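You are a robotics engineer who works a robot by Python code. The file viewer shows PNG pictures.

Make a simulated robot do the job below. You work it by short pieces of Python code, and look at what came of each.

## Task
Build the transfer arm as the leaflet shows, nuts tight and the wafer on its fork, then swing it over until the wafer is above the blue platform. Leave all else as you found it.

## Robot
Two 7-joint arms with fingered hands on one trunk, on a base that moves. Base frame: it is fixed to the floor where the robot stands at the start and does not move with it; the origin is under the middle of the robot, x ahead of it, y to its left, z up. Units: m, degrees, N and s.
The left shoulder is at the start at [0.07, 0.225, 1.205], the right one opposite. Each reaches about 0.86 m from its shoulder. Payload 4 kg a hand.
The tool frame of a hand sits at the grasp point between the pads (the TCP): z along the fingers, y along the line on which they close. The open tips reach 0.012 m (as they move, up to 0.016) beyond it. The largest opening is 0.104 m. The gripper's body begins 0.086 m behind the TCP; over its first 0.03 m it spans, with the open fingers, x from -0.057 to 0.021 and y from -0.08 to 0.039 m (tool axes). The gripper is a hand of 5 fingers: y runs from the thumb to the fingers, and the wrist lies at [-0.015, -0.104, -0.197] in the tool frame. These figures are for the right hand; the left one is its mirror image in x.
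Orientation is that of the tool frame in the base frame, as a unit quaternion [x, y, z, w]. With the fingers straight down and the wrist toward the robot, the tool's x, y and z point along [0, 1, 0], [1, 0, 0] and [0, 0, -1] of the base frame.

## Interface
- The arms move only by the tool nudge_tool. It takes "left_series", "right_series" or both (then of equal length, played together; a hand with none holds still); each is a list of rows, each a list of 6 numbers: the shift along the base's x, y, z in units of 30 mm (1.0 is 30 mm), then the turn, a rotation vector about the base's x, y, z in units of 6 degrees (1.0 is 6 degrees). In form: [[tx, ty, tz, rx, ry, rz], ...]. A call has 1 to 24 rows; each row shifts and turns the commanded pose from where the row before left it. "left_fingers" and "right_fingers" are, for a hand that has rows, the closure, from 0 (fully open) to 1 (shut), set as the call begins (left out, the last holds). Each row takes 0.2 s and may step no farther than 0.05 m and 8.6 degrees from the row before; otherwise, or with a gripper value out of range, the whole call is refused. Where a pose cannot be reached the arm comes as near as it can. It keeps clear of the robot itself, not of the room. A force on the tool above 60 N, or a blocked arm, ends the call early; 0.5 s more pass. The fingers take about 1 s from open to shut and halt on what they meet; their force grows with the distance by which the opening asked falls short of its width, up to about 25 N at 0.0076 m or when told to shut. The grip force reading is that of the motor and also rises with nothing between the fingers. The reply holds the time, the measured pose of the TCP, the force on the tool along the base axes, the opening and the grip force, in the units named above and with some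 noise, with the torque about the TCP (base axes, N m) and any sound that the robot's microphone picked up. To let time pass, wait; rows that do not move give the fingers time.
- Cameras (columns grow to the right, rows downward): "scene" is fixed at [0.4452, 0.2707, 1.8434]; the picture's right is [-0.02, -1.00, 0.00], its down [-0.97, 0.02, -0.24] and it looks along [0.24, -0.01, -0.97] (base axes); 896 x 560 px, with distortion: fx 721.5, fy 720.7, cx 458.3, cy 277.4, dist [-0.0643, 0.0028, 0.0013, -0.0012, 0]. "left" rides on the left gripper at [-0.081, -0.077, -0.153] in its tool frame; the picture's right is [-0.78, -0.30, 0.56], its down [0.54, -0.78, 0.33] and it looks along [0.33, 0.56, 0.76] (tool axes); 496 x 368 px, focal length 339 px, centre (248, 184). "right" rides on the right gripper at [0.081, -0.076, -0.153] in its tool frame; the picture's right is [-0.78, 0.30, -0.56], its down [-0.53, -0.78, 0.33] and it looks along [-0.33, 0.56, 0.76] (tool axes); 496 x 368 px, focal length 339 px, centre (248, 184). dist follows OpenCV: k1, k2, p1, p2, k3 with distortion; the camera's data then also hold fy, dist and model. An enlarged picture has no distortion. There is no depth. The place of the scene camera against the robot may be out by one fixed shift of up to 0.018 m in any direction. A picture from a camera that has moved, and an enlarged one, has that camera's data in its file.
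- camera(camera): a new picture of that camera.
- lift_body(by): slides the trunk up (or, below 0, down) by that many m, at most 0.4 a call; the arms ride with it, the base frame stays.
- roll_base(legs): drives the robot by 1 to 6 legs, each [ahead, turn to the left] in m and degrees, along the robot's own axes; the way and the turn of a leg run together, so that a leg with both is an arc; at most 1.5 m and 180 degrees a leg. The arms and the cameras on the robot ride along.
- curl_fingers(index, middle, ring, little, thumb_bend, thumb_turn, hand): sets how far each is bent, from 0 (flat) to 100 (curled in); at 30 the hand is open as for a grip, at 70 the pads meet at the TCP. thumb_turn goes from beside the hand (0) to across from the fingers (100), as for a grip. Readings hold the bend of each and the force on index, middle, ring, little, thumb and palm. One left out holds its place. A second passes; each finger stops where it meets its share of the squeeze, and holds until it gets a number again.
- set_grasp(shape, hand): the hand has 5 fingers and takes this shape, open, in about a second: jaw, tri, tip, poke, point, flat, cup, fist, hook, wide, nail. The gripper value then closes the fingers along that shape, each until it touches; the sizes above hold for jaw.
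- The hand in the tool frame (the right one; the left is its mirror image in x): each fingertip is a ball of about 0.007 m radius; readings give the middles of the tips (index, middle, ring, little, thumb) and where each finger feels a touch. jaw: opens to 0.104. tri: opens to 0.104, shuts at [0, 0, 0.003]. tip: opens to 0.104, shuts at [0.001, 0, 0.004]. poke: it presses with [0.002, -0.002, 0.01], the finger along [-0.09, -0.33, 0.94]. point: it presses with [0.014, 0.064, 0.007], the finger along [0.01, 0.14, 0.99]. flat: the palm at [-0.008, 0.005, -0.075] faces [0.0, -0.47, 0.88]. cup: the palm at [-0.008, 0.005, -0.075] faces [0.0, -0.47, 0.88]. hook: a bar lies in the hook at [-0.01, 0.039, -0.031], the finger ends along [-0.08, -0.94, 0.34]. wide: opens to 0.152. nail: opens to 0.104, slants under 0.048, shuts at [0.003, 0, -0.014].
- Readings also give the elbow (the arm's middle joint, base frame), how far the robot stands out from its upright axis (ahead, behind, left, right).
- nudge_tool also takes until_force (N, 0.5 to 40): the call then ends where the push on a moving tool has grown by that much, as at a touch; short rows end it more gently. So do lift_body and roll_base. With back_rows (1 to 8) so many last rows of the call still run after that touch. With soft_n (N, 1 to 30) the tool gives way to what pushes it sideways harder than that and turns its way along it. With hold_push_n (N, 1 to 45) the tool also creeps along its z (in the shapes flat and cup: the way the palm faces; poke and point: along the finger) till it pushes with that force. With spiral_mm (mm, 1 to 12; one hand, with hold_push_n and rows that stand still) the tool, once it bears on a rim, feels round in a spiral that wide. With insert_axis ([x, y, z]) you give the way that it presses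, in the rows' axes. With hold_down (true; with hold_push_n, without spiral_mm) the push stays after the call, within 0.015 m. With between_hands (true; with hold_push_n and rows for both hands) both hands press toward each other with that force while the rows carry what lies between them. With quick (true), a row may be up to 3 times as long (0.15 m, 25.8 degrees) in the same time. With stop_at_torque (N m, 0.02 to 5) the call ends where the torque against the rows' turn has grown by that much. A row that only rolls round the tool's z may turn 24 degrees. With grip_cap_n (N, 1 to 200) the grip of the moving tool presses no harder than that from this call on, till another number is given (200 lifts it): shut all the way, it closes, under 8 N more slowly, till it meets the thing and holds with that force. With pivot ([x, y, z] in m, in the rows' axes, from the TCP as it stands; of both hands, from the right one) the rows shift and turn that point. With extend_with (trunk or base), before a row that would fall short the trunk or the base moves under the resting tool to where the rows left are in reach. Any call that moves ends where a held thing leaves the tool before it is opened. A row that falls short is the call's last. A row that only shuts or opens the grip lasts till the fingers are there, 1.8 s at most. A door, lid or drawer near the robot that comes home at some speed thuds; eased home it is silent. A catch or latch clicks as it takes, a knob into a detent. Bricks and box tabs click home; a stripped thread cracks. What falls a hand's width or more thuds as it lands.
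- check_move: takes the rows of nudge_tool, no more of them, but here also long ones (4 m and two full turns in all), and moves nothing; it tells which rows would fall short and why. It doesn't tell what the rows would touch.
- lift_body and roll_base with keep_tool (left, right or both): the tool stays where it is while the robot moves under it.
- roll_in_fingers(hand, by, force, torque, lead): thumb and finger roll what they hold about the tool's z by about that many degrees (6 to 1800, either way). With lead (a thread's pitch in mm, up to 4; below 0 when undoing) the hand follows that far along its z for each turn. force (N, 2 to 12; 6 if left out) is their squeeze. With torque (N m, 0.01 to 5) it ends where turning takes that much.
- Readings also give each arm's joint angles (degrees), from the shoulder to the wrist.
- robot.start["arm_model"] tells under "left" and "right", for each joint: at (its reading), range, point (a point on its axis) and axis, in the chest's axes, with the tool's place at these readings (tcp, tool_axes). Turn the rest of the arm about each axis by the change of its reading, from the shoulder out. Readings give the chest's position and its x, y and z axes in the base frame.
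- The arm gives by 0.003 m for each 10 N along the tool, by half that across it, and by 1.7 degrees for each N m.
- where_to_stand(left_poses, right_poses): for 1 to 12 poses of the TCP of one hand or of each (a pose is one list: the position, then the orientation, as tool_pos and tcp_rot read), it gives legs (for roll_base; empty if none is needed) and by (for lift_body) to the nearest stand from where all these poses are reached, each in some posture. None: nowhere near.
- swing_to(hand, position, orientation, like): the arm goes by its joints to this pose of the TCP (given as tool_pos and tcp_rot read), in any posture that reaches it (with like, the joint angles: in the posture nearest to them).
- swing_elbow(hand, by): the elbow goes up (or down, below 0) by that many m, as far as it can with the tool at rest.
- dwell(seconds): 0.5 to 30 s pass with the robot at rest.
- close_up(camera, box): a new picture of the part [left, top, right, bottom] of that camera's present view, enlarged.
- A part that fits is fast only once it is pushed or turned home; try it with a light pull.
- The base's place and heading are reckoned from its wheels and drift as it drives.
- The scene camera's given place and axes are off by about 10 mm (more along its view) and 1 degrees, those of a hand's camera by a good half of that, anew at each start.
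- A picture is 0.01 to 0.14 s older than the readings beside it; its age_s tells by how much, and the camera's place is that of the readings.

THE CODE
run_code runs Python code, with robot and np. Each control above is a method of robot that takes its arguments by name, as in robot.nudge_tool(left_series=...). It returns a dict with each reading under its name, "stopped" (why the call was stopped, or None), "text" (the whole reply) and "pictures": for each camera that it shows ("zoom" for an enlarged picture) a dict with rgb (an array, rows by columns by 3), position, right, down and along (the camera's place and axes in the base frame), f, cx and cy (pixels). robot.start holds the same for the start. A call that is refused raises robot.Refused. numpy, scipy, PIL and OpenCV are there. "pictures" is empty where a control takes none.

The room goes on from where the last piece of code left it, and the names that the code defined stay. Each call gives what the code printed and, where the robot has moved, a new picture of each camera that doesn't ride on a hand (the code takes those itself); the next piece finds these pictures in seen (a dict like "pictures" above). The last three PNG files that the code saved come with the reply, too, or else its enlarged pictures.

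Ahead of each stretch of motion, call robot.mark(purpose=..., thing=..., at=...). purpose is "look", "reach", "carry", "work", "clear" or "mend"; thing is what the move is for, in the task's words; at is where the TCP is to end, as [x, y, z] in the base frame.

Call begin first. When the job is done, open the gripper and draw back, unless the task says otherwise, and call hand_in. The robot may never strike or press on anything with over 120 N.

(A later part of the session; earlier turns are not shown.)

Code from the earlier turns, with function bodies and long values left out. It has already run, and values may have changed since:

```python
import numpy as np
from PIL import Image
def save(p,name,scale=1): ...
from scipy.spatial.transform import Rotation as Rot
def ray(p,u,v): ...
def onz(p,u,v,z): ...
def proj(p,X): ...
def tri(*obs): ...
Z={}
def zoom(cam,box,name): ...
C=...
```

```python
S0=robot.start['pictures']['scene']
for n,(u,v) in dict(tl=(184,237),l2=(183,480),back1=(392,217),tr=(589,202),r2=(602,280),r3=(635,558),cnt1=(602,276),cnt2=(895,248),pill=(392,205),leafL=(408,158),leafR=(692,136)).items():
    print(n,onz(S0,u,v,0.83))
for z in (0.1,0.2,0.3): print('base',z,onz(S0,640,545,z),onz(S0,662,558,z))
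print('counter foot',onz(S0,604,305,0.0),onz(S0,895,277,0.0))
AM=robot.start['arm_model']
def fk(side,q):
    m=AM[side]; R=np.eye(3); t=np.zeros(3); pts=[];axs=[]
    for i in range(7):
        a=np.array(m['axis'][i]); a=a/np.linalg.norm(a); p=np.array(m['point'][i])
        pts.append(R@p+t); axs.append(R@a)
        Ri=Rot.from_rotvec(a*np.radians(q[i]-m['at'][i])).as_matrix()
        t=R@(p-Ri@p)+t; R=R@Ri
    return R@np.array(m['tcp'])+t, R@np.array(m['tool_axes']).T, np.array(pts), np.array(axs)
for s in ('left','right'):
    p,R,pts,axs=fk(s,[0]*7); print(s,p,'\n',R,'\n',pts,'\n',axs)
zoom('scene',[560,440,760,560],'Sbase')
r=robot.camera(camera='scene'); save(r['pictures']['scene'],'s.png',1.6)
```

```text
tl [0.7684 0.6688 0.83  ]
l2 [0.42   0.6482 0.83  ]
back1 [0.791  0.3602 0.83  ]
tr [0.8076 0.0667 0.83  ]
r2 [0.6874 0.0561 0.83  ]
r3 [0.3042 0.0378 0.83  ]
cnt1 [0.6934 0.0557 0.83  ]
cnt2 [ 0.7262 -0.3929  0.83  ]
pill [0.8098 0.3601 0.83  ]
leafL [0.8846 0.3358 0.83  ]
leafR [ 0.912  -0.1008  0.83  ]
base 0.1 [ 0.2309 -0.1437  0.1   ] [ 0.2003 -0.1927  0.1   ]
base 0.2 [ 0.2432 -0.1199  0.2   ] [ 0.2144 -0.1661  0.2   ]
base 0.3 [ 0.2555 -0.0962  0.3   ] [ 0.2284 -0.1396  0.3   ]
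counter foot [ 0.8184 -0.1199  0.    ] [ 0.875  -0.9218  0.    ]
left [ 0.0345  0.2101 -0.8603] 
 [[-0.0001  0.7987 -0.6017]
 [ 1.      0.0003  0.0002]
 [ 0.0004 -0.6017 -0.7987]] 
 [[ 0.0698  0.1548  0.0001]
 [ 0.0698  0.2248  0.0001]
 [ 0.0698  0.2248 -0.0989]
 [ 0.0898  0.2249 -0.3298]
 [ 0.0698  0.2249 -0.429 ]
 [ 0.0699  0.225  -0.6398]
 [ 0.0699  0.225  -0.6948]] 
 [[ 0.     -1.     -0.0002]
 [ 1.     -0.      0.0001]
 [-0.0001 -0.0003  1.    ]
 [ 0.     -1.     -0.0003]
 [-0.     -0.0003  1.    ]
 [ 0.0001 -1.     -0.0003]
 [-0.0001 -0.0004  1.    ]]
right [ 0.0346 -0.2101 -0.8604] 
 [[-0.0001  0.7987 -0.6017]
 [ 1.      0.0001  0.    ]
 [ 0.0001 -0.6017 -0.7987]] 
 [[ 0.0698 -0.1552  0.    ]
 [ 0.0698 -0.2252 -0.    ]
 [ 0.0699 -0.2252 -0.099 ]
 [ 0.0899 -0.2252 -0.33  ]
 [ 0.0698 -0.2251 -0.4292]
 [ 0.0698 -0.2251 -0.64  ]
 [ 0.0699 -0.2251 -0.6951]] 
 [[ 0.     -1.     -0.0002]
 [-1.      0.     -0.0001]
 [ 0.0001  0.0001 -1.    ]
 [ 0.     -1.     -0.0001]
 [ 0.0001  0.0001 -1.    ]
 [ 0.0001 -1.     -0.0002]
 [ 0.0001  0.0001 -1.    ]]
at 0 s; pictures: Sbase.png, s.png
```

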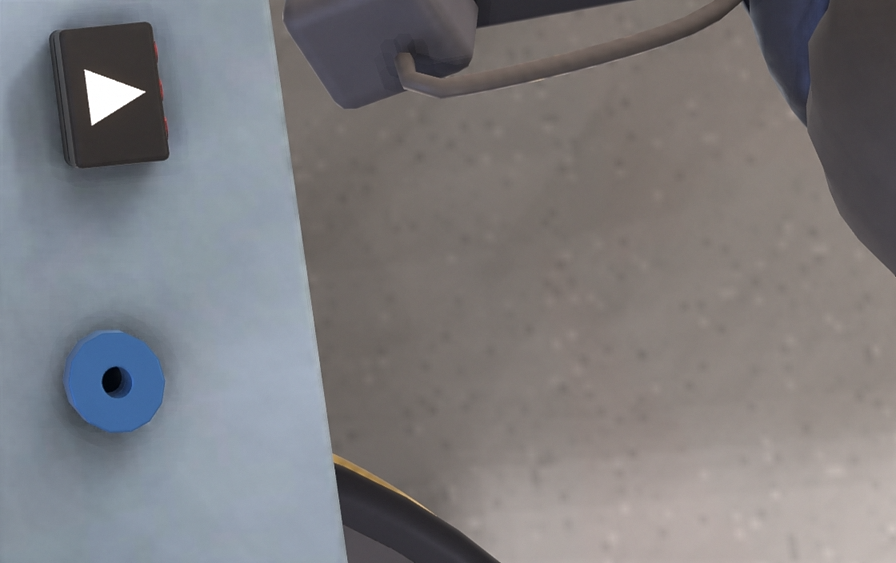

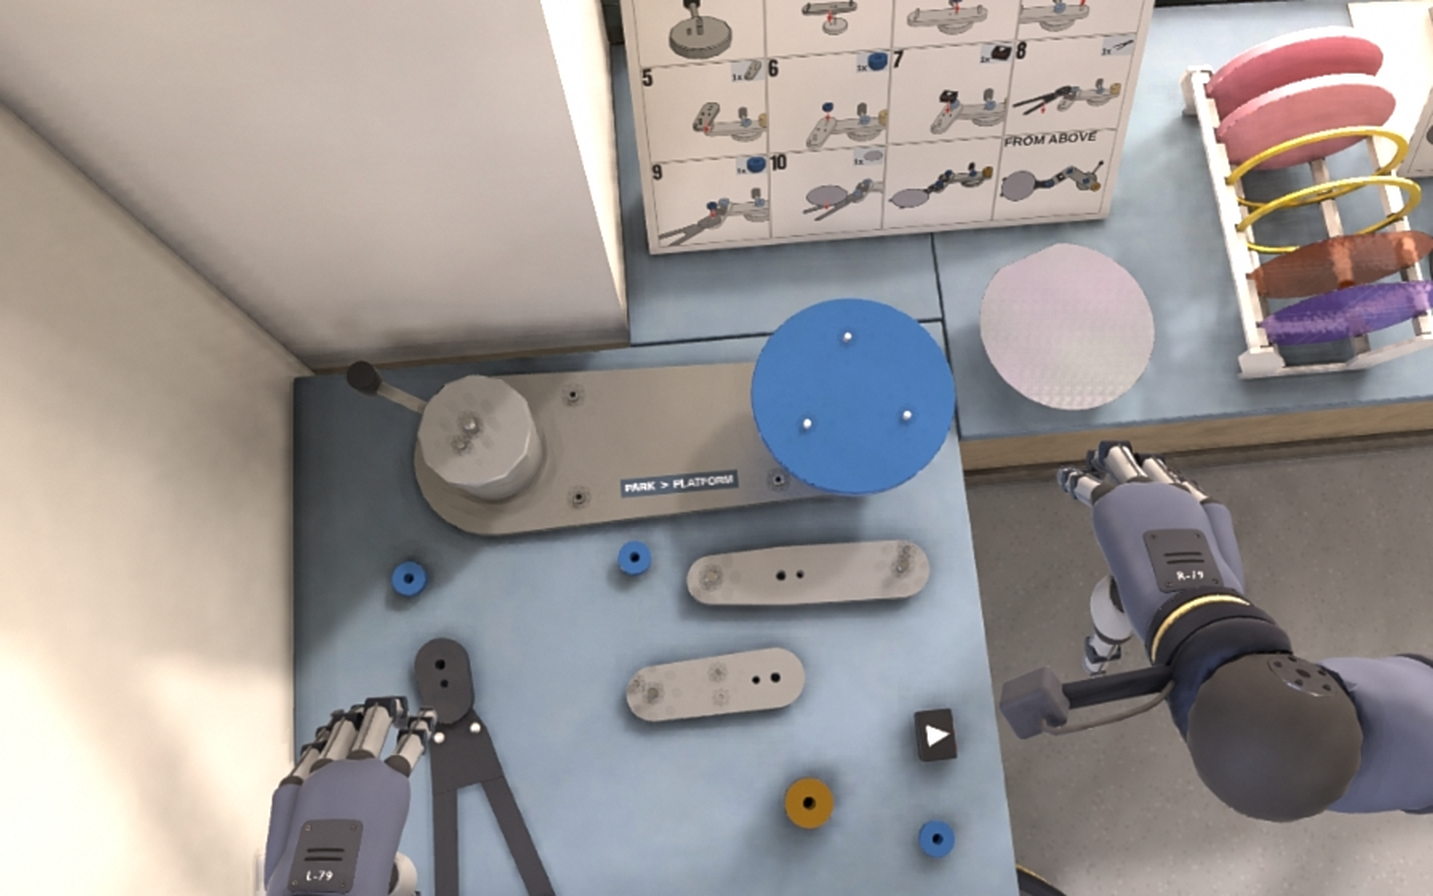

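```python
from scipy.optimize import least_squares
def Rdown(yaw,lean=0,pitch=0):
    # tool y at heading yaw, z down; lean about tool y, pitch about tool x
    c,s=np.cos(np.radians(yaw)),np.sin(np.radians(yaw))
    y=np.array([c,s,0]);z=np.array([0,0,-1.]);x=np.cross(y,z)
    R=np.column_stack([x,y,z])
    return R@Rot.from_euler('y',lean,degrees=True).as_matrix()@Rot.from_euler('x',pitch,degrees=True).as_matrix()
def Rz(a): return Rot.from_euler('z',a,degrees=True).as_matrix()
def jac(side,q):
    p,R,pts,axs=fk(side,q)
    J=np.zeros((6,7))
    for i in range(7):
        J[:3,i]=np.cross(axs[i],p-pts[i]);J[3:,i]=axs[i]
    return p,R,pts,J
def ik(side,P,Rt,q0,chest=(0,0,1.205),head=0,it=60,margin=3):
    H=Rz(head); Pc=H.T@(np.array(P)-np.array(chest)); Rc=H.T@Rt
    rg=np.array(AM[side]['range']); lo=rg[:,0]+margin; hi=rg[:,1]-margin
    q=np.clip(np.array(q0,float),lo,hi)
    for k in range(it):
        p,R,pts,J=jac(side,q)
        e=np.r_[Pc-p,0.2*Rot.from_matrix(Rc@R.T).as_rotvec()]
        if np.linalg.norm(e)<2e-4: break
        J[3:]*=0.2
        act=np.ones(7,bool)
        for _ in range(3):
            Ja=J*act
            dq=np.degrees(Ja.T@np.linalg.solve(Ja@Ja.T+1e-4*np.eye(6),e))
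            bad=((q<=lo+1e-6)&(dq<0))|((q>=hi-1e-6)&(dq>0))
            if not bad.any(): break
            act&=~bad
        dq*=min(1,20/np.abs(dq).max()) if np.abs(dq).max()>0 else 1
        q=np.clip(q+dq,lo,hi)
    return q,np.linalg.norm(e),(H@pts.T).T+np.array(chest)
rng=np.random.default_rng(0)
def sols(side,P,Rt,n=12,**kw):
    rg=np.array(AM[side]['range']); out=[]
    for k in range(n):
        q0=rg[:,0]+(rg[:,1]-rg[:,0])*rng.random(7)
        q,e,pts=ik(side,P,Rt,q0,**kw)
        if e<1e-3: out.append((q,pts))
    return out
def quat(R): return Rot.from_matrix(R).as_quat().tolist()
def pose(P,R): return list(map(float,P))+quat(R)
print(robot.where_to_stand(left_poses=[pose([0.572,0.17,0.85],Rdown(182)),pose([0.64,0.50,0.96],Rdown(59))])['text'])
print(robot.where_to_stand(left_poses=[pose([0.572,0.17,0.85],Rdown(2)),pose([0.64,0.50,0.96],Rdown(-121))])['text'])
print(robot.where_to_stand(right_poses=[pose([0.572,0.17,0.85],Rdown(182)),pose([0.64,0.50,0.96],Rdown(59))])['text'])
import time
t=time.time()
for nm,P,y in [('pick182',[0.572,0.17,0.85],182),('place59',[0.64,0.50,0.96],59),('pick2',[0.572,0.17,0.85],2),('spick187',[0.48,0.28,0.85],187),('splace-48',[0.565,0.495,0.97],-48),('spick7',[0.48,0.28,0.85],7),('splace132',[0.565,0.495,0.97],132)]:
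    for cz in (1.205,1.35):
        o=sols('left',P,Rdown(y),chest=(0,0,cz))
        print(nm,cz,len(o))
        for q,pts in o[:4]: print('   ',q.round(0),pts[3].round(2))
print(time.time()-t)
```

```text
legs: [[0.0, -30.0]]
by: -0.1
legs: [[0.0, 76.0], [0.3092, 0.0], [0.0, -106.0]]
by: 0.0
legs: [[0.0, 76.0], [0.3092, 0.0], [0.0, -46.0]]
by: 0.0
pick182 1.205 4
    [  86.    2. -144.   28.  -30.  100.   16.] [0.4  0.22 1.17]
    [ 86. -15. 140.  28.  43. 102.  -2.] [0.39 0.15 1.17]
    [ 77. -19.  97.  28.  81. 111.  -7.] [0.38 0.13 1.13]
    [ 74.   8. -84.  28. -87. 112.  24.] [0.39 0.25 1.12]
pick182 1.35 0
place59 1.205 7
    [  73.   54.  -70.   72. -137.   82. -104.] [0.27 0.48 1.15]
    [-63. 137.  28.  72.  82. -53.  92.] [0.3  0.44 1.3 ]
    [-60. 144.  16.  72. -88.  45. -87.] [0.31 0.41 1.33]
    [-60. 144.  16.  72.  92. -45.  93.] [0.31 0.41 1.33]
place59 1.35 4
    [  86.   45. -124.   61.   62.  -52.   97.] [0.31 0.45 1.32]
    [  94.   40. -144.   61. -107.   44.  -79.] [0.33 0.43 1.35]
    [  92.   41. -140.   61.   71.  -46.  101.] [0.33 0.43 1.35]
    [ 46.   1.  42.  61. -44. -64.  25.] [0.32 0.24 1.13]
pick2 1.205 5
    [  84.   41. -111.  103.   39.  -58.   86.] [0.33 0.43 1.17]
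    [ 106.   28. -143.  103. -139.   43.  -71.] [0.36 0.37 1.27]
    [ 19. -20.  10. 103. -17. -82. -12.] [0.19 0.12 0.92]
    [ 106.   27. -144.  103.   41.  -42.  111.] [0.36 0.36 1.27]
pick2 1.35 4
    [ 13.   1.  -9.  84.  -4. -60.  13.] [0.16 0.23 1.03]
    [ 12. -11.   5.  84. -11. -58.  -3.] [0.16 0.16 1.04]
    [  74.   30. -123.   84.   24.  -44.  103.] [0.35 0.38 1.26]
    [ 14.   7. -16.  84.  -2. -61.  19.] [0.17 0.26 1.04]
spick187 1.205 7
    [ 97. -20. 135.  72.  47.  85. -27.] [0.38 0.13 1.23]
    [  97.  -20.  135.   72. -133.  -85.  153.] [0.38 0.13 1.23]
    [ 76.  40. -96.  72. -72. 102.  39.] [0.33 0.42 1.14]
    [  99.   30. -141.   72.  138.  -83. -153.] [0.36 0.38 1.24]
spick187 1.35 10
    [ 47. -14.  56.  48. 122. 111. -20.] [0.31 0.16 1.14]
    [  50.  -16.   66.   48.  -68. -107.  158.] [0.32 0.15 1.15]
    [  73.   24. -127.   48.  -54.   82.   21.] [0.36 0.35 1.25]
    [  77.   22. -138.   48.  137.  -78. -162.] [0.37 0.33 1.26]
splace-48 1.205 6
    [-63. 117.  36.  63. -27.  55. 104.] [0.22 0.51 1.26]
    [-59. 120.  27.  63. 161. -54. -80.] [0.23 0.51 1.28]
    [117.  25. 144.  63.  65.  70.  60.] [0.34 0.37 1.33]
    [ 91.  70. -98.  63. 127. -64. -64.] [0.2  0.53 1.2 ]
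splace-48 1.35 4
    [ 42.  55. -36.  52.  99. -68. -71.] [0.21 0.49 1.21]
    [ 44.  22.  41.  52.  23. -99. -89.] [0.29 0.36 1.14]
    [ 93.  25. 144.  52.  84.  69.  53.] [0.37 0.37 1.35]
    [ 87.  19. 129.  52. 102.  78.  54.] [0.38 0.35 1.32]
spick7 1.205 6
    [ 11. -17.  23. 122.  -8. -89. -23.] [0.15 0.14 0.9 ]
    [  93.   63. -126.  122.   29.  -55.   93.] [0.23 0.51 1.2 ]
    [ -63.  137.   19.  122. -158.   44.  -56.] [0.3  0.45 1.3 ]
    [   6.   39.  -15.  122. -160.   82. -144.] [0.12 0.43 0.95]
spick7 1.35 2
    [ 36.  56. -78. 102.  11. -51.  81.] [0.19 0.49 1.19]
    [  82.   45. -142.  102.    7.  -46.  124.] [0.31 0.45 1.3 ]
splace132 1.205 6
    [ 107.   38. -139.   56.  -79.   97.  -40.] [0.33 0.42 1.27]
    [ 73.  -5.  62.  56.  82.  98. -98.] [0.39 0.21 1.12]
    [  86.   -9.   90.   56. -124.  -85.   87.] [0.4  0.19 1.18]
    [  96.   44. -112.   56.  -99.  107.  -40.] [0.32 0.44 1.23]
splace132 1.35 6
    [  57.   33.  -47.   42. -153.  109.  -51.] [0.32 0.39 1.21]
    [  71.   38.  -89.   42.   63. -100.  139.] [0.33 0.41 1.26]
    [ 62.  -1.  64.  43.  90.  89. -83.] [0.37 0.24 1.21]
    [ 89.   6. 144.  42.   5.  68. -63.] [0.4  0.27 1.33]
10.268902778625488
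at 0 s; pictures: scene
```

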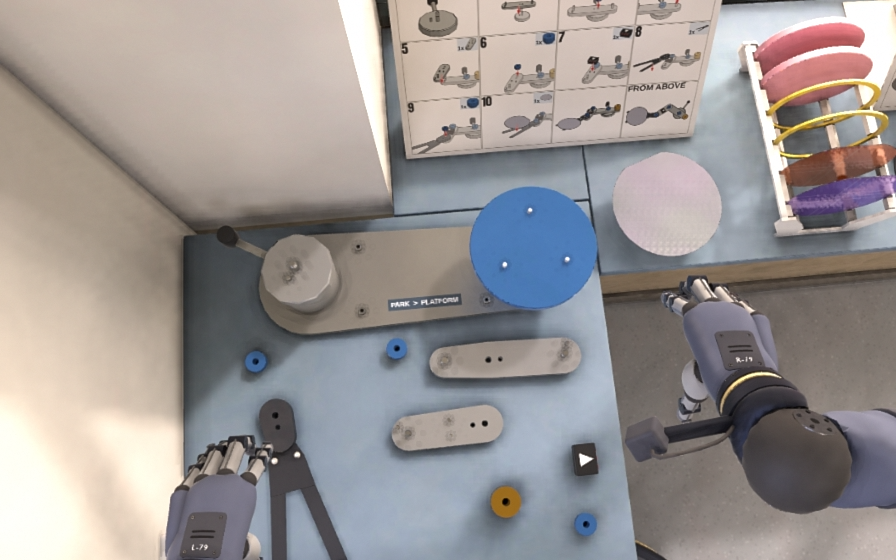

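```python
P=[];A=[]
for i in range(8):
    r=robot.camera(camera='left'); p=r['pictures']['left']; P.append(p['position']);A.append(np.r_[p['along'],p['right']])
print(r.keys()); print(r['text'])
print(np.array(P)); print(np.array(A).std(0))
zoom('right',[200,150,283,212],'R0w1')
zoom('right',[200,0,420,150],'R0leaf')
zoom('left',[400,290,496,368],'L0tip')
```

```text
dict_keys(['stopped', 'text', 'taken', 'pictures'])
taken
[[0.3123 0.3896 1.2216]
 [0.3123 0.3896 1.2216]
 [0.3123 0.3896 1.2216]
 [0.3123 0.3896 1.2216]
 [0.3123 0.3896 1.2216]
 [0.3123 0.3896 1.2216]
 [0.3123 0.3896 1.2216]
 [0.3123 0.3896 1.2216]]
[0. 0. 0. 0. 0. 0.]
at 0 s; pictures: R0w1.png, R0leaf.png, L0tip.png
```

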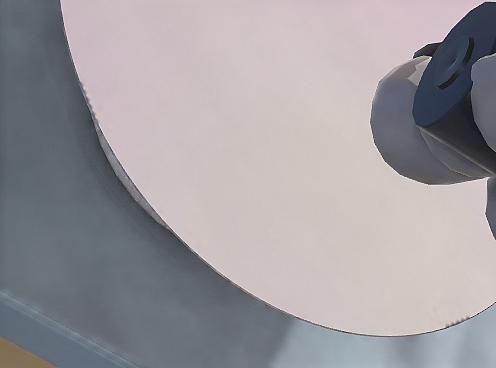

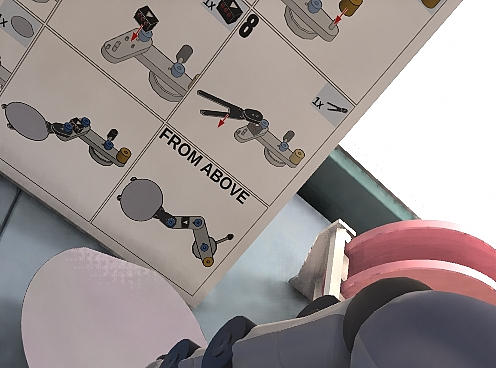

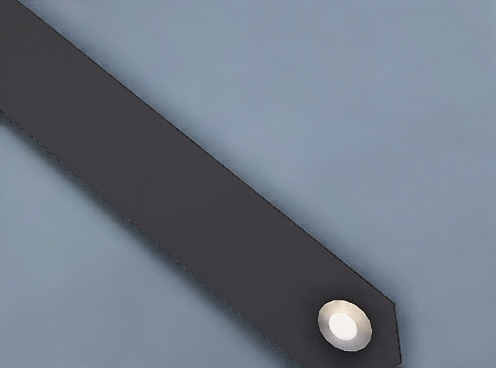

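```python
from scipy.interpolate import PchipInterpolator
from scipy.spatial.transform import Slerp
last=dict(robot.start)
def meas(side,r=None):
    r=r or last
    return np.array(r[side+'_tool_pos'],float), Rot.from_quat(r[side+'_tcp_rot']).as_matrix()
CMD={s:meas(s) for s in ('left','right')}
def yaw_of(R): return np.degrees(np.arctan2(R[1,1],R[0,1]))
def samples(P0,R0,wps,step=0.04,astep=8.0,n=None,ease=True):
    Ps=[np.array(P0,float)]+[np.array(w[0],float) for w in wps]; Rs=[R0]+[w[1] for w in wps]
    seg=[max(np.linalg.norm(Ps[i+1]-Ps[i])/step,np.degrees(Rot.from_matrix(Rs[i+1]@Rs[i].T).magnitude())/astep,1e-3) for i in range(len(wps))]
    s=np.r_[0,np.cumsum(seg)]
    f=PchipInterpolator(s,np.array(Ps)) if len(wps)>1 else (lambda t: Ps[0]+np.outer(t/s[-1],Ps[1]-Ps[0]))
    sl=Slerp(s,Rot.from_matrix(np.array(Rs)))
    N=n or max(1,int(np.ceil(s[-1]+(1 if ease and s[-1]>1 else 0))))
    while True:
        w=np.ones(N)
        if ease and N>2: w[0]=w[-1]=0.5
        t=np.clip(np.cumsum(w)/w.sum()*s[-1],0,s[-1])
        P=f(t); R=sl(t).as_matrix()
        d=np.linalg.norm(np.diff(np.vstack([Ps[0],P]),axis=0),axis=1)
        if d.max()<=0.049 or n: break
        N+=1
    return P,R
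def torows(P0,R0,P,R):
    rows=[];p,r=np.array(P0),R0
    for a,b in zip(P,R):
        rows.append(((a-p)/0.03).tolist()+(np.degrees(Rot.from_matrix(b@r.T).as_rotvec())/6).tolist()); p,r=a,b
    return rows
def brief(r,side):
    P,R=meas(side,r)
    tilt=np.degrees(np.arccos(np.clip(-R[2,2],-1,1)))
    print(f"t={r.get('time_s')} stop={r['stopped']} {side} P={P} yaw={yaw_of(R):.1f} tilt={tilt:.1f} F={r[side+'_contact_force']} M={r[side+'_moment']} gap={r[side+'_finger_gap']} gf={r[side+'_grasp_force']} ff={r.get(side+'_finger forces')}\n   q={r[side+'_joint angles']} elbow={r[side+'_elbow']} chest={r['chest position']}")
def extra(r):
    ks=set(r.keys())
    for l in r['text'].split('\n'):
        if l.split(':')[0] not in ks: print('   >',l)
def upd(r):
    global last
    last=r; return r
def go(side,wps,fingers=None,step=0.04,astep=8.0,n=None,pad=0,quiet=False,**kw):
    P0,R0=CMD[side]; P,R=samples(P0,R0,wps,step,astep,n)
    rows=torows(P0,R0,P,R)+[[0.]*6]*pad
    for i in range(0,len(rows),24):
        a={side+'_series':rows[i:i+24]}
        if fingers is not None and i==0: a[side+'_fingers']=fingers
        r=upd(robot.nudge_tool(**a,**kw))
        if r['stopped']: break
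    Pm,Rm=meas(side)
    if r['stopped'] or 'hold_push_n' in kw or 'soft_n' in kw or np.linalg.norm(Pm-P[-1])>0.006: CMD[side]=(Pm,R[-1] if np.degrees(Rot.from_matrix(Rm@R[-1].T).magnitude())<1.5 else Rm)
    else: CMD[side]=(P[-1],R[-1])
    if not quiet: brief(r,side); extra(r)
    return r
def chk(side,wps,step=0.3,astep=45):
    P0,R0=CMD[side]; Ps=[];Rs=[];p,r=P0,R0
    for w in wps:
        a,b=samples(p,r,[w],step,astep,n=max(1,int(np.ceil(max(np.linalg.norm(np.array(w[0])-p)/step,np.degrees(Rot.from_matrix(w[1]@r.T).magnitude())/astep)))),ease=False)
        Ps+=list(a);Rs+=list(b);p,r=np.array(w[0],float),w[1]
    rows=torows(P0,R0,Ps,Rs)
    t=robot.check_move(**{side+'_series':rows}); print(len(rows),'rows:',t['text']); return t
t=chk('left',[([0.56,0.225,0.97],Rdown(2)),([0.572,0.225,0.845],Rdown(2)),([0.55,0.25,0.92],Rdown(2)),([0.50,0.42,0.9],Rdown(-90)),([0.52,0.42,0.845],Rdown(-90)),([0.5,0.42,0.92],Rdown(0)),([0.48,0.42,0.845],Rdown(90)),([0.55,0.45,1.0],Rdown(75)),([0.66,0.485,1.0],Rdown(59)),([0.66,0.485,0.95],Rdown(59))])
print(t.keys())
```

```text
15 rows: every row is in reach
left fingertips at the last pose, as now bent (base frame): [[0.695, 0.532, 0.947], [0.681, 0.541, 0.946], [0.667, 0.551, 0.95], [0.652, 0.556, 0.969], [0.629, 0.434, 0.948]]
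dict_keys(['stopped', 'text', 'every row is in reach', 'left fingertips at the last pose, as now bent (base frame)', 'pictures'])
at 0 s; pictures: scene
```

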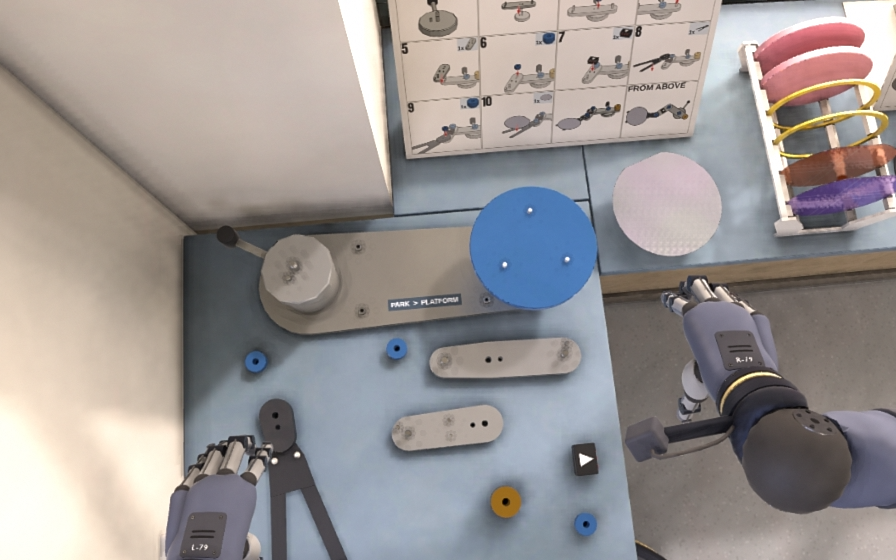

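```python
from scipy import ndimage as ndi
from PIL import ImageDraw
CAL={c:np.zeros(6) for c in ('scene','left','right')}
def corr(p,cam,d=None):
    d=CAL[cam] if d is None else d
    Rn=np.column_stack([p['right'],p['down'],p['along']]); U,_,Vt=np.linalg.svd(Rn); Rn=U@Vt
    R=Rn@Rot.from_rotvec(d[3:]).as_matrix()
    q=dict(p); q['position']=np.array(p['position'])+Rn@d[:3]; q['right'],q['down'],q['along']=R.T
    return q
def projn(p,X):
    X=np.atleast_2d(X)-p['position']; z=X@p['along']
    return np.c_[p['cx']+p['f']*(X@p['right'])/z,p['cy']+p.get('fy',p['f'])*(X@p['down'])/z]
TH=np.linspace(0,2*np.pi,72,endpoint=False)
def circ(X,r,th=TH): return np.array(X)+r*np.c_[np.cos(th),np.sin(th),0*th]
def fitc(pc,X,r,search=30,fixr=False,band=4):
    im=ndi.gaussian_filter(np.sqrt(pc['rgb'].astype(float)),(1.0,1.0,0))
    gy=np.gradient(im,axis=0);gx=np.gradient(im,axis=1); H,W=im.shape[:2]
    X=np.array(X,float)
    def geo(X,r):
        uv=projn(pc,circ(X,r)); t=np.roll(uv,-1,0)-np.roll(uv,1,0); n=np.c_[t[:,1],-t[:,0]]; n/=np.linalg.norm(n,axis=1)[:,None]; return uv,n
    uv,n=geo(X,r)
    if search:
        s=np.arange(-search,search+1,1); DX,DY=np.meshgrid(s,s)
        U=np.clip(np.round(uv[:,0]+DX[...,None]).astype(int),0,W-1);V=np.clip(np.round(uv[:,1]+DY[...,None]).astype(int),0,H-1)
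        g=np.linalg.norm(gx[V,U]*n[:,0,None]+gy[V,U]*n[:,1,None],axis=-1)
        sc=np.sqrt(np.minimum(g,1.0)).mean(-1); i=np.unravel_index(sc.argmax(),sc.shape)
        c=projn(pc,X)[0]+[DX[i],DY[i]]; X=onz(pc,c[0],c[1],X[2])
    for b in (band,max(2,band*0.6),2):
        uv,n=geo(X,r); o=np.arange(-b,b+.01,0.25)
        Q=uv[:,None]+o[None,:,None]*n[:,None]
        g=np.linalg.norm(np.stack([ndi.map_coordinates(gx[...,c],[Q[...,1],Q[...,0]],order=1)*n[:,0,None]+ndi.map_coordinates(gy[...,c],[Q[...,1],Q[...,0]],order=1)*n[:,1,None] for c in range(3)],-1),axis=-1)
        k=g.argmax(1); E=Q[np.arange(len(uv)),k]; w=np.minimum(g.max(1),0.4)*((k>0)&(k<len(o)-1)); w=w/(w.max()+1e-9)
        def res(v):
            u2=projn(pc,circ([v[0],v[1],X[2]],r if fixr else v[2])); return ((u2-E)*n).sum(1)*w
        v=least_squares(res,[X[0],X[1],r],loss='cauchy',f_scale=0.7,x_scale=1e-3).x
        X=np.array([v[0],v[1],X[2]]); r=r if fixr else v[2]
    return X,r
def montage(items,name='m.png',cell=220,cols=5):
    rows=(len(items)+cols-1)//cols; M=Image.new('RGB',(cell*min(cols,len(items)),cell*rows))
    for i,(lab,pc,X,r) in enumerate(items):
        uv=projn(pc,circ(X,r)); c=projn(pc,X)[0]; h=max(30,1.9*np.abs(uv-c).max()); h=int(h); x0,y0=int(c[0])-h,int(c[1])-h
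        im=Image.fromarray(pc['rgb']).crop((x0,y0,x0+2*h,y0+2*h)).resize((cell,cell),Image.BICUBIC); k=cell/(2*h); d=ImageDraw.Draw(im)
        for u,v in uv[::3]:
            a,b=(u-x0+.5)*k,(v-y0+.5)*k; d.ellipse([a-1,b-1,a+1,b+1],fill=(255,0,0))
        a,b=(c[0]-x0+.5)*k,(c[1]-y0+.5)*k; d.line([a-4,b,a+4,b],fill=(0,255,0)); d.line([a,b-4,a,b+4],fill=(0,255,0))
        d.text((3,3),f'{lab} r={r*1000:.1f}',fill=(255,255,0)); M.paste(im,((i%cols)*cell,(i//cols)*cell))
    M.save(name)
F={ # name: [X, r]
'hubstud':[[0.6873,0.4717,0.9618],0.0034],'hubpin':[[0.6729,0.4803,0.9453],0.0025],'knob':[[0.7338,0.5648,0.9475],0.011],
'bolt1':[[0.7384,0.4026,0.8553],0.0042],'bolt2':[[0.648,0.40,0.8553],0.0042],'bolt4':[[0.6561,0.2285,0.8553],0.0042],
'nutA':[[0.5789,0.546,0.852],0.0045],'nutB':[[0.5906,0.3484,0.852],0.0045],'nutC':[[0.352,0.106,0.852],0.0045],
'Fbig':[[0.5053,0.5183,0.8434],0.0044],'Fsm':[[0.4889,0.5147,0.8428],0.0034],
'Lplain':[[0.5685,0.2826,0.87],0.0042],'Lstud':[[0.575,0.122,0.87],0.0034],'Lpin':[[0.59,0.118,0.855],0.0025],
'Lbig':[[0.572,0.222,0.845],0.0044],'Lsm':[[0.572,0.206,0.845],0.0034],
'Sstud':[[0.4741,0.3331,0.8737],0.0034],'Spin':[[0.4827,0.3481,0.8587],0.0025],'Sbig':[[0.487,0.23,0.845],0.0044],'Ssm':[[0.485,0.246,0.845],0.0034],
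'pl1':[[0.7559,0.1701,0.9459],0.0026],'pl2':[[0.682,0.2075,0.9437],0.0026],'pl3':[[0.6918,0.1225,0.9437],0.0026],
'cw':[[0.385,0.21,0.862],0.0052],'wafer':[[0.785,-0.035,0.88],0.075],'plat':[[0.71,0.167,0.935],0.082]}
OBS=[]; PID=[0]
def zat(cam,uv,zf=6):
    W,H=(896,560) if cam=='scene' else (496,368); w,h=W/zf,H/zf
    x0=float(np.clip(uv[0]-w/2,0,W-w));y0=float(np.clip(uv[1]-h/2,0,H-h))
    return robot.close_up(camera=cam,box=[int(x0),int(y0),int(x0+w),int(y0+h)])['pictures']['zoom']
CAND={}
def snap(cam,names,search=30,init=None,out='m.png',fixr=False,band=4):
    full=robot.camera(camera=cam)['pictures'][cam]; fc=corr(full,cam); W,H=(896,560) if cam=='scene' else (496,368); items=[]
    for nme in names:
        X,r=F[nme]; X=np.array(X,float)
        if init and nme in init:
            pp,u,v=init[nme]; X=onz(corr(pp if pp is not None else full,cam),u,v,X[2])
        if (X-fc['position'])@fc['along']<0.03: continue
        uv=proj(fc,X)
        if not(4<uv[0]<W-4 and 4<uv[1]<H-4): continue
        rp=r*fc['f']/((X-fc['position'])@fc['along'])
        p=zat(cam,uv,min(6,max(1,0.36*H/rp))); pc=corr(p,cam)
        X2,r2=fitc(pc,X,r,search if not(init and nme in init) else 5,fixr,band); c=projn(pc,X2)[0]
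        CAND[(cam,nme)]=dict(cam=cam,name=nme,p={k:v for k,v in p.items() if k!='rgb'},uv=c,r=r2,X=X2,rgb=p['rgb']); items.append((nme,pc,X2,r2))
    montage(items,out); return full
def accept(cam,names,sig=1.0):
    for n in names:
        o=dict(CAND[(cam,n)]); o.pop('rgb'); o['sig']=sig; o['pose']=(cam,tuple(np.round(o['p']['position'],4))); OBS.append(o)
ini={'hubstud':(Z['Shub'],493,291),'hubpin':(Z['Shub'],470,376),'knob':(Z['Shub'],92,116),'bolt1':(Z['Shub'],884,191),'bolt2':(None,362,310),'bolt4':(Z['Splat'],245,498),
'nutA':(Z['Sfork'],195,92),'nutB':(Z['Sfork'],802,35),'nutC':(None,585.5,524),'Fbig':(Z['Sfork'],280,323),'Fsm':(Z['Sfork'],290,375),'Lplain':(Z['Slong'],104,245),'Lstud':(Z['Slong'],762,205),'Lpin':(Z['Slong'],768,152),'Lbig':(Z['Slong'],343,242),'Lsm':(Z['Slong'],407,238),
'Sstud':(Z['Sshort'],196,316),'Spin':(Z['Sshort'],134,282),'Sbig':(Z['Sshort'],655,258),'Ssm':(Z['Sshort'],583,267),'pl1':(Z['Splat'],425,127),'pl2':(Z['Splat'],320,352),'pl3':(Z['Splat'],580,329),'cw':(None,506,502),'wafer':(Z['Swafer'],432,280),'plat':(Z['Splat'],440,281)}
_=snap('scene',list(F),init=ini,out='m1.png',band=3)
ini={'hubstud':(Z['L0hub'],214,97),'hubpin':(Z['L0hub'],228,146),'knob':(Z['L0hub'],82,175),'bolt1':(Z['L0hub'],392,82),'bolt2':(Z['L0hub'],467,176),'nutA':(Z['L0fork'],85,61),'nutB':(Z['L0links'],235,151),'Fbig':(Z['L0fork'],184,153),'Fsm':(Z['L0fork'],203,178),'Lplain':(Z['L0links'],365,70),'Sstud':(Z['L0links'],384,267),'Spin':(Z['L0links'],346,285)}
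_=snap('left',list(ini),init=ini,out='m2.png',band=3)
ini={'Lstud':(Z['R0link'],249,217),'Lpin':(Z['R0link'],286,193),'pl1':(Z['R0plat'],285,99),'pl2':(Z['R0plat'],141,135),'pl3':(Z['R0plat'],302,234),'bolt4':(Z['R0plat'],48,246)}
_=snap('right',list(ini)+['plat','wafer'],init=ini,out='m3.png',band=3)
```

```text
at 0 s; pictures: m1.png, m2.png, m3.png
```

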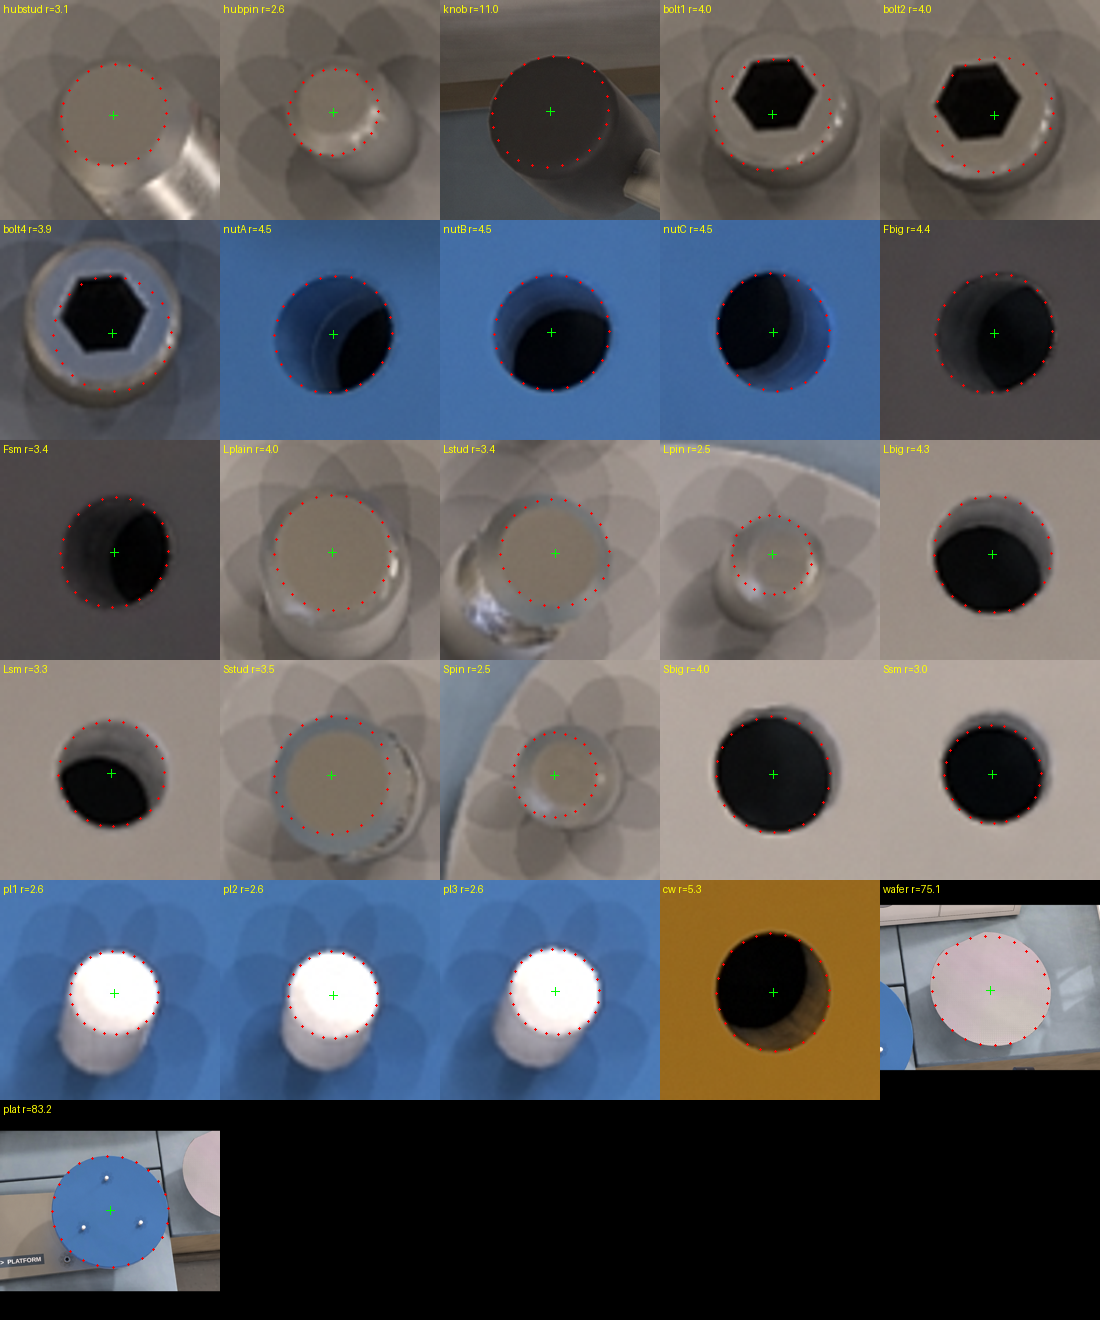

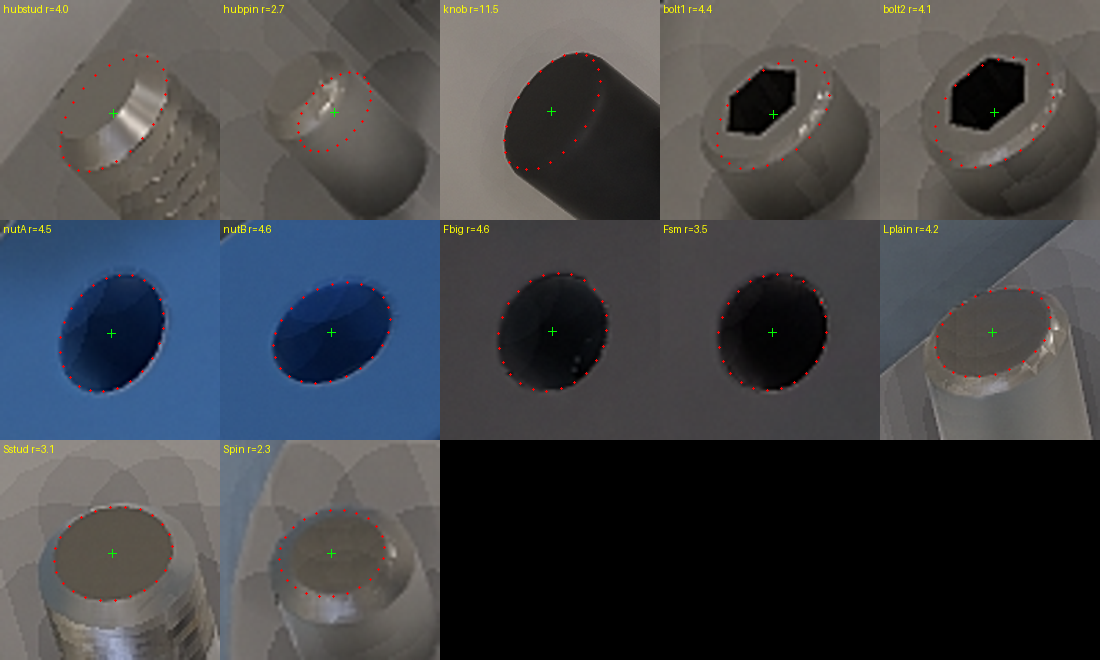

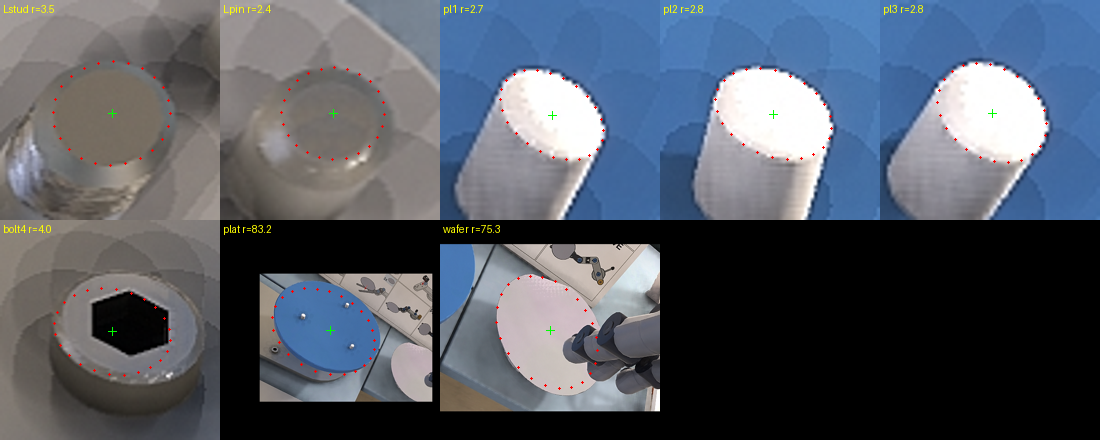

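```python
for k in ('hubstud','Lstud','Sstud'): F[k][1]=0.003
for k in ('hubpin','Lpin','Spin'): F[k][1]=0.002
for k in ('bolt1','bolt2','bolt4'): F[k][1]=0.0026
F['Lplain'][1]=0.004
def refit(cam,names,search=10,out='m.png',fixr=True,band=2,shift={}):
    items=[]
    for n in names:
        c=CAND[(cam,n)]; p=dict(c['p']); p['rgb']=c['rgb']; pc=corr(p,cam); uv=c['uv']
        s=search
        if n in shift: # shift in montage pixels (cell 220)
            h=int(max(30,1.9*np.abs(projn(pc,circ(c['X'],c['r']))-projn(pc,c['X'])[0]).max())); uv=uv+np.array(shift[n])*2*h/220; s=1
        X=onz(pc,uv[0],uv[1],F[n][0][2]); X2,r2=fitc(pc,X,F[n][1],s,fixr,band); c['uv']=projn(pc,X2)[0]; c['X']=X2; c['r']=r2; items.append((n,pc,X2,r2))
    montage(items,out)
refit('scene',['hubstud','hubpin','bolt1','bolt2','bolt4','Lstud','Lpin','Sstud','Spin','Lbig','Lsm','Sbig','Ssm'],out='m1.png',shift={'hubstud':(0,0),'hubpin':(-2,-7),'bolt1':(2,-19),'bolt2':(-16,-13),'bolt4':(-8,-20),'Lstud':(-5,0),'Lpin':(6,1),'Sstud':(8,8),'Spin':(8,0),'Lbig':(1,0),'Lsm':(2,0),'Sbig':(4,-4),'Ssm':(3,-6)})
refit('left',['hubstud','hubpin','bolt1','bolt2','Sstud','Spin'],out='m2.png',shift={'hubstud':(-10,-12),'hubpin':(-36,-25),'bolt1':(-11,-13),'bolt2':(-6,-18),'Sstud':(1,0),'Spin':(7,2)})
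refit('right',['Lstud','Lpin','bolt4'],out='m3.png',shift={'Lstud':(-5,4),'Lpin':(0,10),'bolt4':(19,-8)})
```

```text
at 0 s; pictures: m1.png, m2.png, m3.png
```

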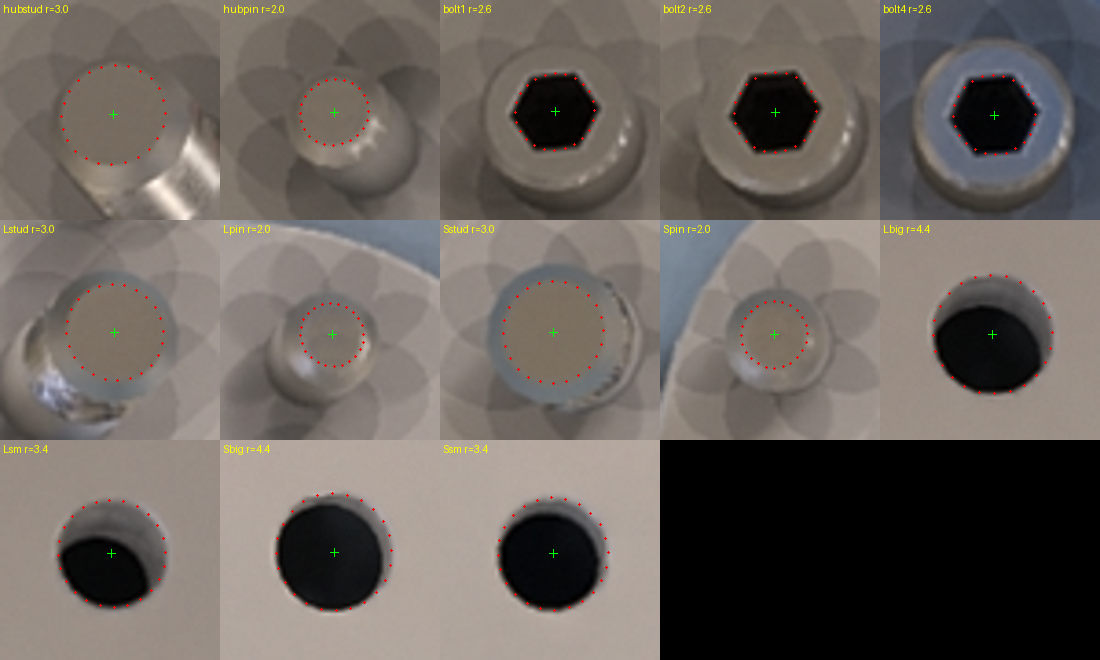

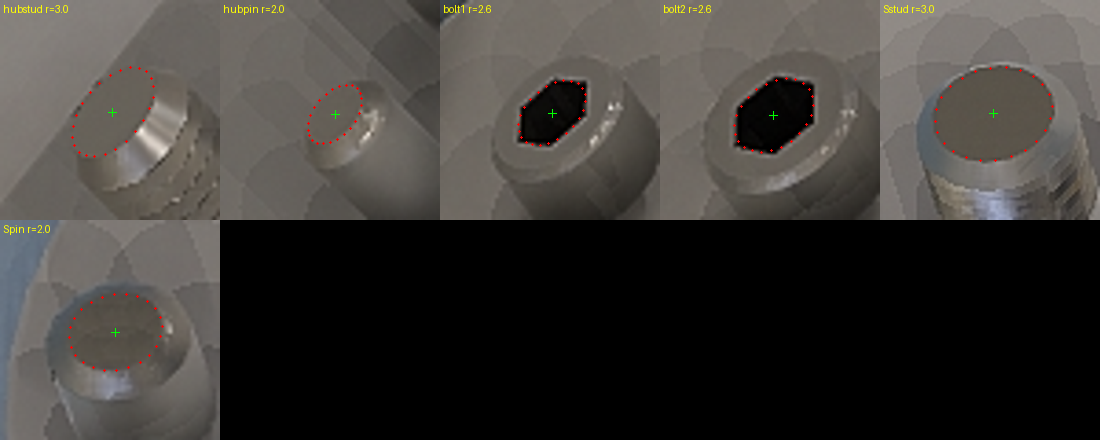

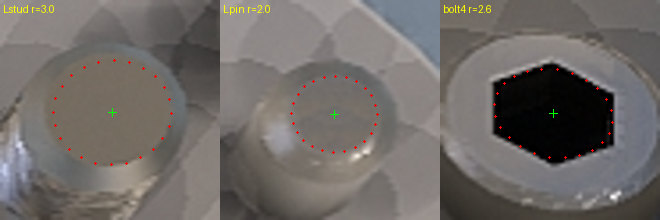

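```python
accept('scene',list(F)); accept('left',['hubstud','hubpin','knob','bolt1','bolt2','nutA','nutB','Fbig','Fsm','Lplain','Sstud','Spin']); accept('right',['Lstud','Lpin','pl1','pl2','pl3','bolt4'])
accept('right',['wafer'],3.0)
SAMEZ=[('nutA','nutB'),('nutA','nutC'),('bolt1','bolt2'),('bolt1','bolt4'),('pl1','pl2'),('pl1','pl3'),('Fbig','Fsm'),('Lbig','Lsm'),('Sbig','Ssm')]
SOFTZ=[('Lstud','Sstud',0.002),('Lpin','Spin',0.002),('Lbig','Sbig',0.002),('Lbig','Fbig',0.004)]
ZFIX={}; POSE={}
def ba(verbose=True):
    names=sorted({o['name'] for o in OBS}); ni={n:i for i,n in enumerate(names)}
    poses=sorted({o['pose'] for o in OBS if o['cam']!='scene'}); pi={p:i for i,p in enumerate(poses)}
    cams=['scene','left','right']
    x0=np.r_[np.concatenate([CAL[c] for c in cams]),np.concatenate([POSE.get(p,np.zeros(6)) for p in poses]),np.concatenate([F[n][0] for n in names])]
    Xp=np.array([F[n][0] for n in names],float); k0=18+6*len(poses)
    Rn=np.array([np.column_stack([o['p']['right'],o['p']['down'],o['p']['along']]) for o in OBS]); U,_,Vt=np.linalg.svd(Rn); Rn=U@Vt
    Pn=np.array([o['p']['position'] for o in OBS]); ff=np.array([[o['p']['f'],o['p'].get('fy',o['p']['f'])] for o in OBS]); cc=np.array([[o['p']['cx'],o['p']['cy']] for o in OBS]); uv=np.array([o['uv'] for o in OBS]); sg=np.array([o['sig'] for o in OBS])
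    ci=np.array([cams.index(o['cam']) for o in OBS]); oi=np.array([ni[o['name']] for o in OBS]); qi=np.array([pi.get(o['pose'],len(poses)) for o in OBS])
    def rep(x):
        d=x[:18].reshape(3,6)[ci]+np.vstack([x[18:k0].reshape(-1,6),np.zeros(6)])[qi]; X=x[k0:].reshape(-1,3)[oi]
        R=Rn@Rot.from_rotvec(d[:,3:]).as_matrix(); P=Pn+np.einsum('nij,nj->ni',Rn,d[:,:3]); c=np.einsum('nji,nj->ni',R,X-P)
        return cc+ff*c[:,:2]/c[:,2:]-uv
    def res(x):
        X=x[k0:].reshape(-1,3); e=(rep(x)/sg[:,None]).ravel(); e=np.sign(e)*np.sqrt(2*4*(np.sqrt(1+e**2/4)-1))
        r=[e,x[:6]/([.01,.01,.015]+[.017]*3),x[6:12]/([.005]*3+[.01]*3),x[12:18]/([.005]*3+[.01]*3),(x[18:k0].reshape(-1,6)/([.0003]*3+[.001]*3)).ravel(),(X[:,2]-Xp[:,2])/0.05]
        r.append([(X[ni[a],2]-X[ni[b],2])/0.0001 for a,b in SAMEZ if a in ni and b in ni]); r.append([(X[ni[a],2]-X[ni[b],2])/s for a,b,s in SOFTZ if a in ni and b in ni]); r.append([(X[ni[a],2]-z)/s for a,(z,s) in ZFIX.items() if a in ni])
        return np.concatenate(r)
    s=least_squares(res,x0,x_scale=1e-3); x=s.x; cov=np.linalg.inv(s.jac.T@s.jac); sd=np.sqrt(np.diag(cov))
    for i,c in enumerate(cams): CAL[c]=x[6*i:6*i+6]
    for p,i in pi.items(): POSE[p]=x[18+6*i:24+6*i]
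    for n,i in ni.items(): F[n][0]=x[k0+3*i:k0+3*i+3]
    e=np.linalg.norm(rep(x),axis=1); print('rms px',np.sqrt((e**2).mean()).round(2),'cost',round(s.cost,1),'n',len(OBS),'worst',[(OBS[i]['cam'],OBS[i]['name'],i,round(e[i],1)) for i in np.argsort(-e)[:4]])
    for i,c in enumerate(cams): print(c,(CAL[c][:3]*1000).round(1),np.degrees(CAL[c][3:]).round(2),'+-',(sd[6*i:6*i+3]*1000).round(1),np.degrees(sd[6*i+3:6*i+6]).round(2))
    if verbose:
        for n,i in ni.items():
            if verbose is True or n in verbose: print(f'{n:9s}',F[n][0],(sd[k0+3*i:k0+3*i+3]*1000).round(1))
ba()
```

```text
rms px 1.15 cost 7.9 n 45 worst [('right', 'wafer', np.int64(44), np.float64(7.6)), ('scene', 'pl2', np.int64(21), np.float64(0.7)), ('scene', 'pl1', np.int64(20), np.float64(0.5)), ('right', 'pl2', np.int64(41), np.float64(0.5))]
scene [ 4.9  5.2 -8.8] [-0.14  0.09  0.08] +- [4.7 6.4 9.4] [0.42 0.27 0.36]
left [ 1.   3.6 -3. ] [ 0.11 -0.11 -0.38] +- [3.8 4.  3.5] [0.3  0.28 0.31]
right [-1.1 -4.2  6.1] [-0.41  0.65  0.17] +- [3.9 3.8 3.6] [0.35 0.32 0.34]
Fbig      [0.4951 0.5126 0.8566] [4.7 5.5 6.6]
Fsm       [0.479  0.5088 0.8566] [4.6 5.4 6.6]
Lbig      [0.5639 0.22   0.8563] [5.  4.  7.6]
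Lpin      [0.583  0.1112 0.8669] [5.2 4.5 6.7]
Lplain    [0.5615 0.2804 0.8836] [4.8 3.9 6.2]
Lsm       [0.5644 0.2035 0.8563] [5.  4.  7.6]
Lstud     [0.5671 0.1163 0.8821] [5.  4.4 6.4]
Sbig      [0.4775 0.2277 0.8563] [4.3 3.9 7.8]
Spin      [0.4751 0.3454 0.8675] [4.3 4.  6.5]
Ssm       [0.4758 0.2442 0.8563] [4.3 3.8 7.8]
Sstud     [0.4668 0.331  0.8817] [4.2 3.9 6.3]
bolt1     [0.7296 0.4    0.8626] [6.9 4.9 6.5]
bolt2     [0.6366 0.3942 0.8626] [5.7 4.6 6.5]
bolt4     [0.6475 0.2196 0.8626] [5.8 4.1 6.5]
cw        [0.374  0.2035 0.862 ] [ 5.2  5.  50. ]
hubpin    [0.6646 0.4781 0.9515] [5.8 5.2 5.4]
hubstud   [0.6787 0.4695 0.9692] [5.9 5.2 5.2]
knob      [0.7256 0.5626 0.9529] [6.7 6.3 5.5]
nutA      [0.5689 0.5411 0.8616] [5.3 5.9 6.5]
nutB      [0.5823 0.346  0.8616] [5.1 4.2 6.5]
nutC      [0.3422 0.0992 0.8616] [4.2 4.5 6.5]
pl1       [0.7443 0.1634 0.9611] [6.6 4.5 5.3]
pl2       [0.6719 0.1995 0.9611] [5.6 4.1 5.3]
pl3       [0.6771 0.1188 0.9611] [5.7 4.5 5.3]
plat      [0.703 0.158 0.935] [15.5  7.3 50. ]
wafer     [ 0.7675 -0.0358  0.9021] [7.5 6.3 7.8]
at 0 s; pictures: none, as the robot has not moved
```

```python
robot.mark(purpose='reach',thing='long link',at=[0.564,0.225,0.853])
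r=go('left',[([0.50,0.33,1.03],Rdown(1))],fingers=0.28)
print(r['text'][:100], r['pictures'].keys())
full=snap('left',[n for n in F if n not in('wafer',)],search=25,out='m1.png',fixr=True,band=3); save(full,'b.png',2)
```

```text
t=1.9 stop=None left P=[0.4972 0.3286 1.0308] yaw=1.0 tilt=0.0 F=[0.1, -0.5, -0.5] M=[0.03, 0.0, -0.04] gap=0.0742 gf=0.1 ff=[0.0, 0.0, 0.0, 0.1, 0.0, 0.0]
   q=[35.9, 63.4, -20.4, 122.0, 55.8, -87.9, 38.1] elbow=[0.1757, 0.5178, 1.0951] chest=[-0.0004, 0.0011, 1.2072]
time_s: 1.9
left_tool_pos: [0.4972, 0.3286, 1.0308]
left_tcp_rot: [0.701, 0.713, 0.0, 0.0]
left_cont dict_keys([])
at 2 s; pictures: scene, m1.png, b.png
```

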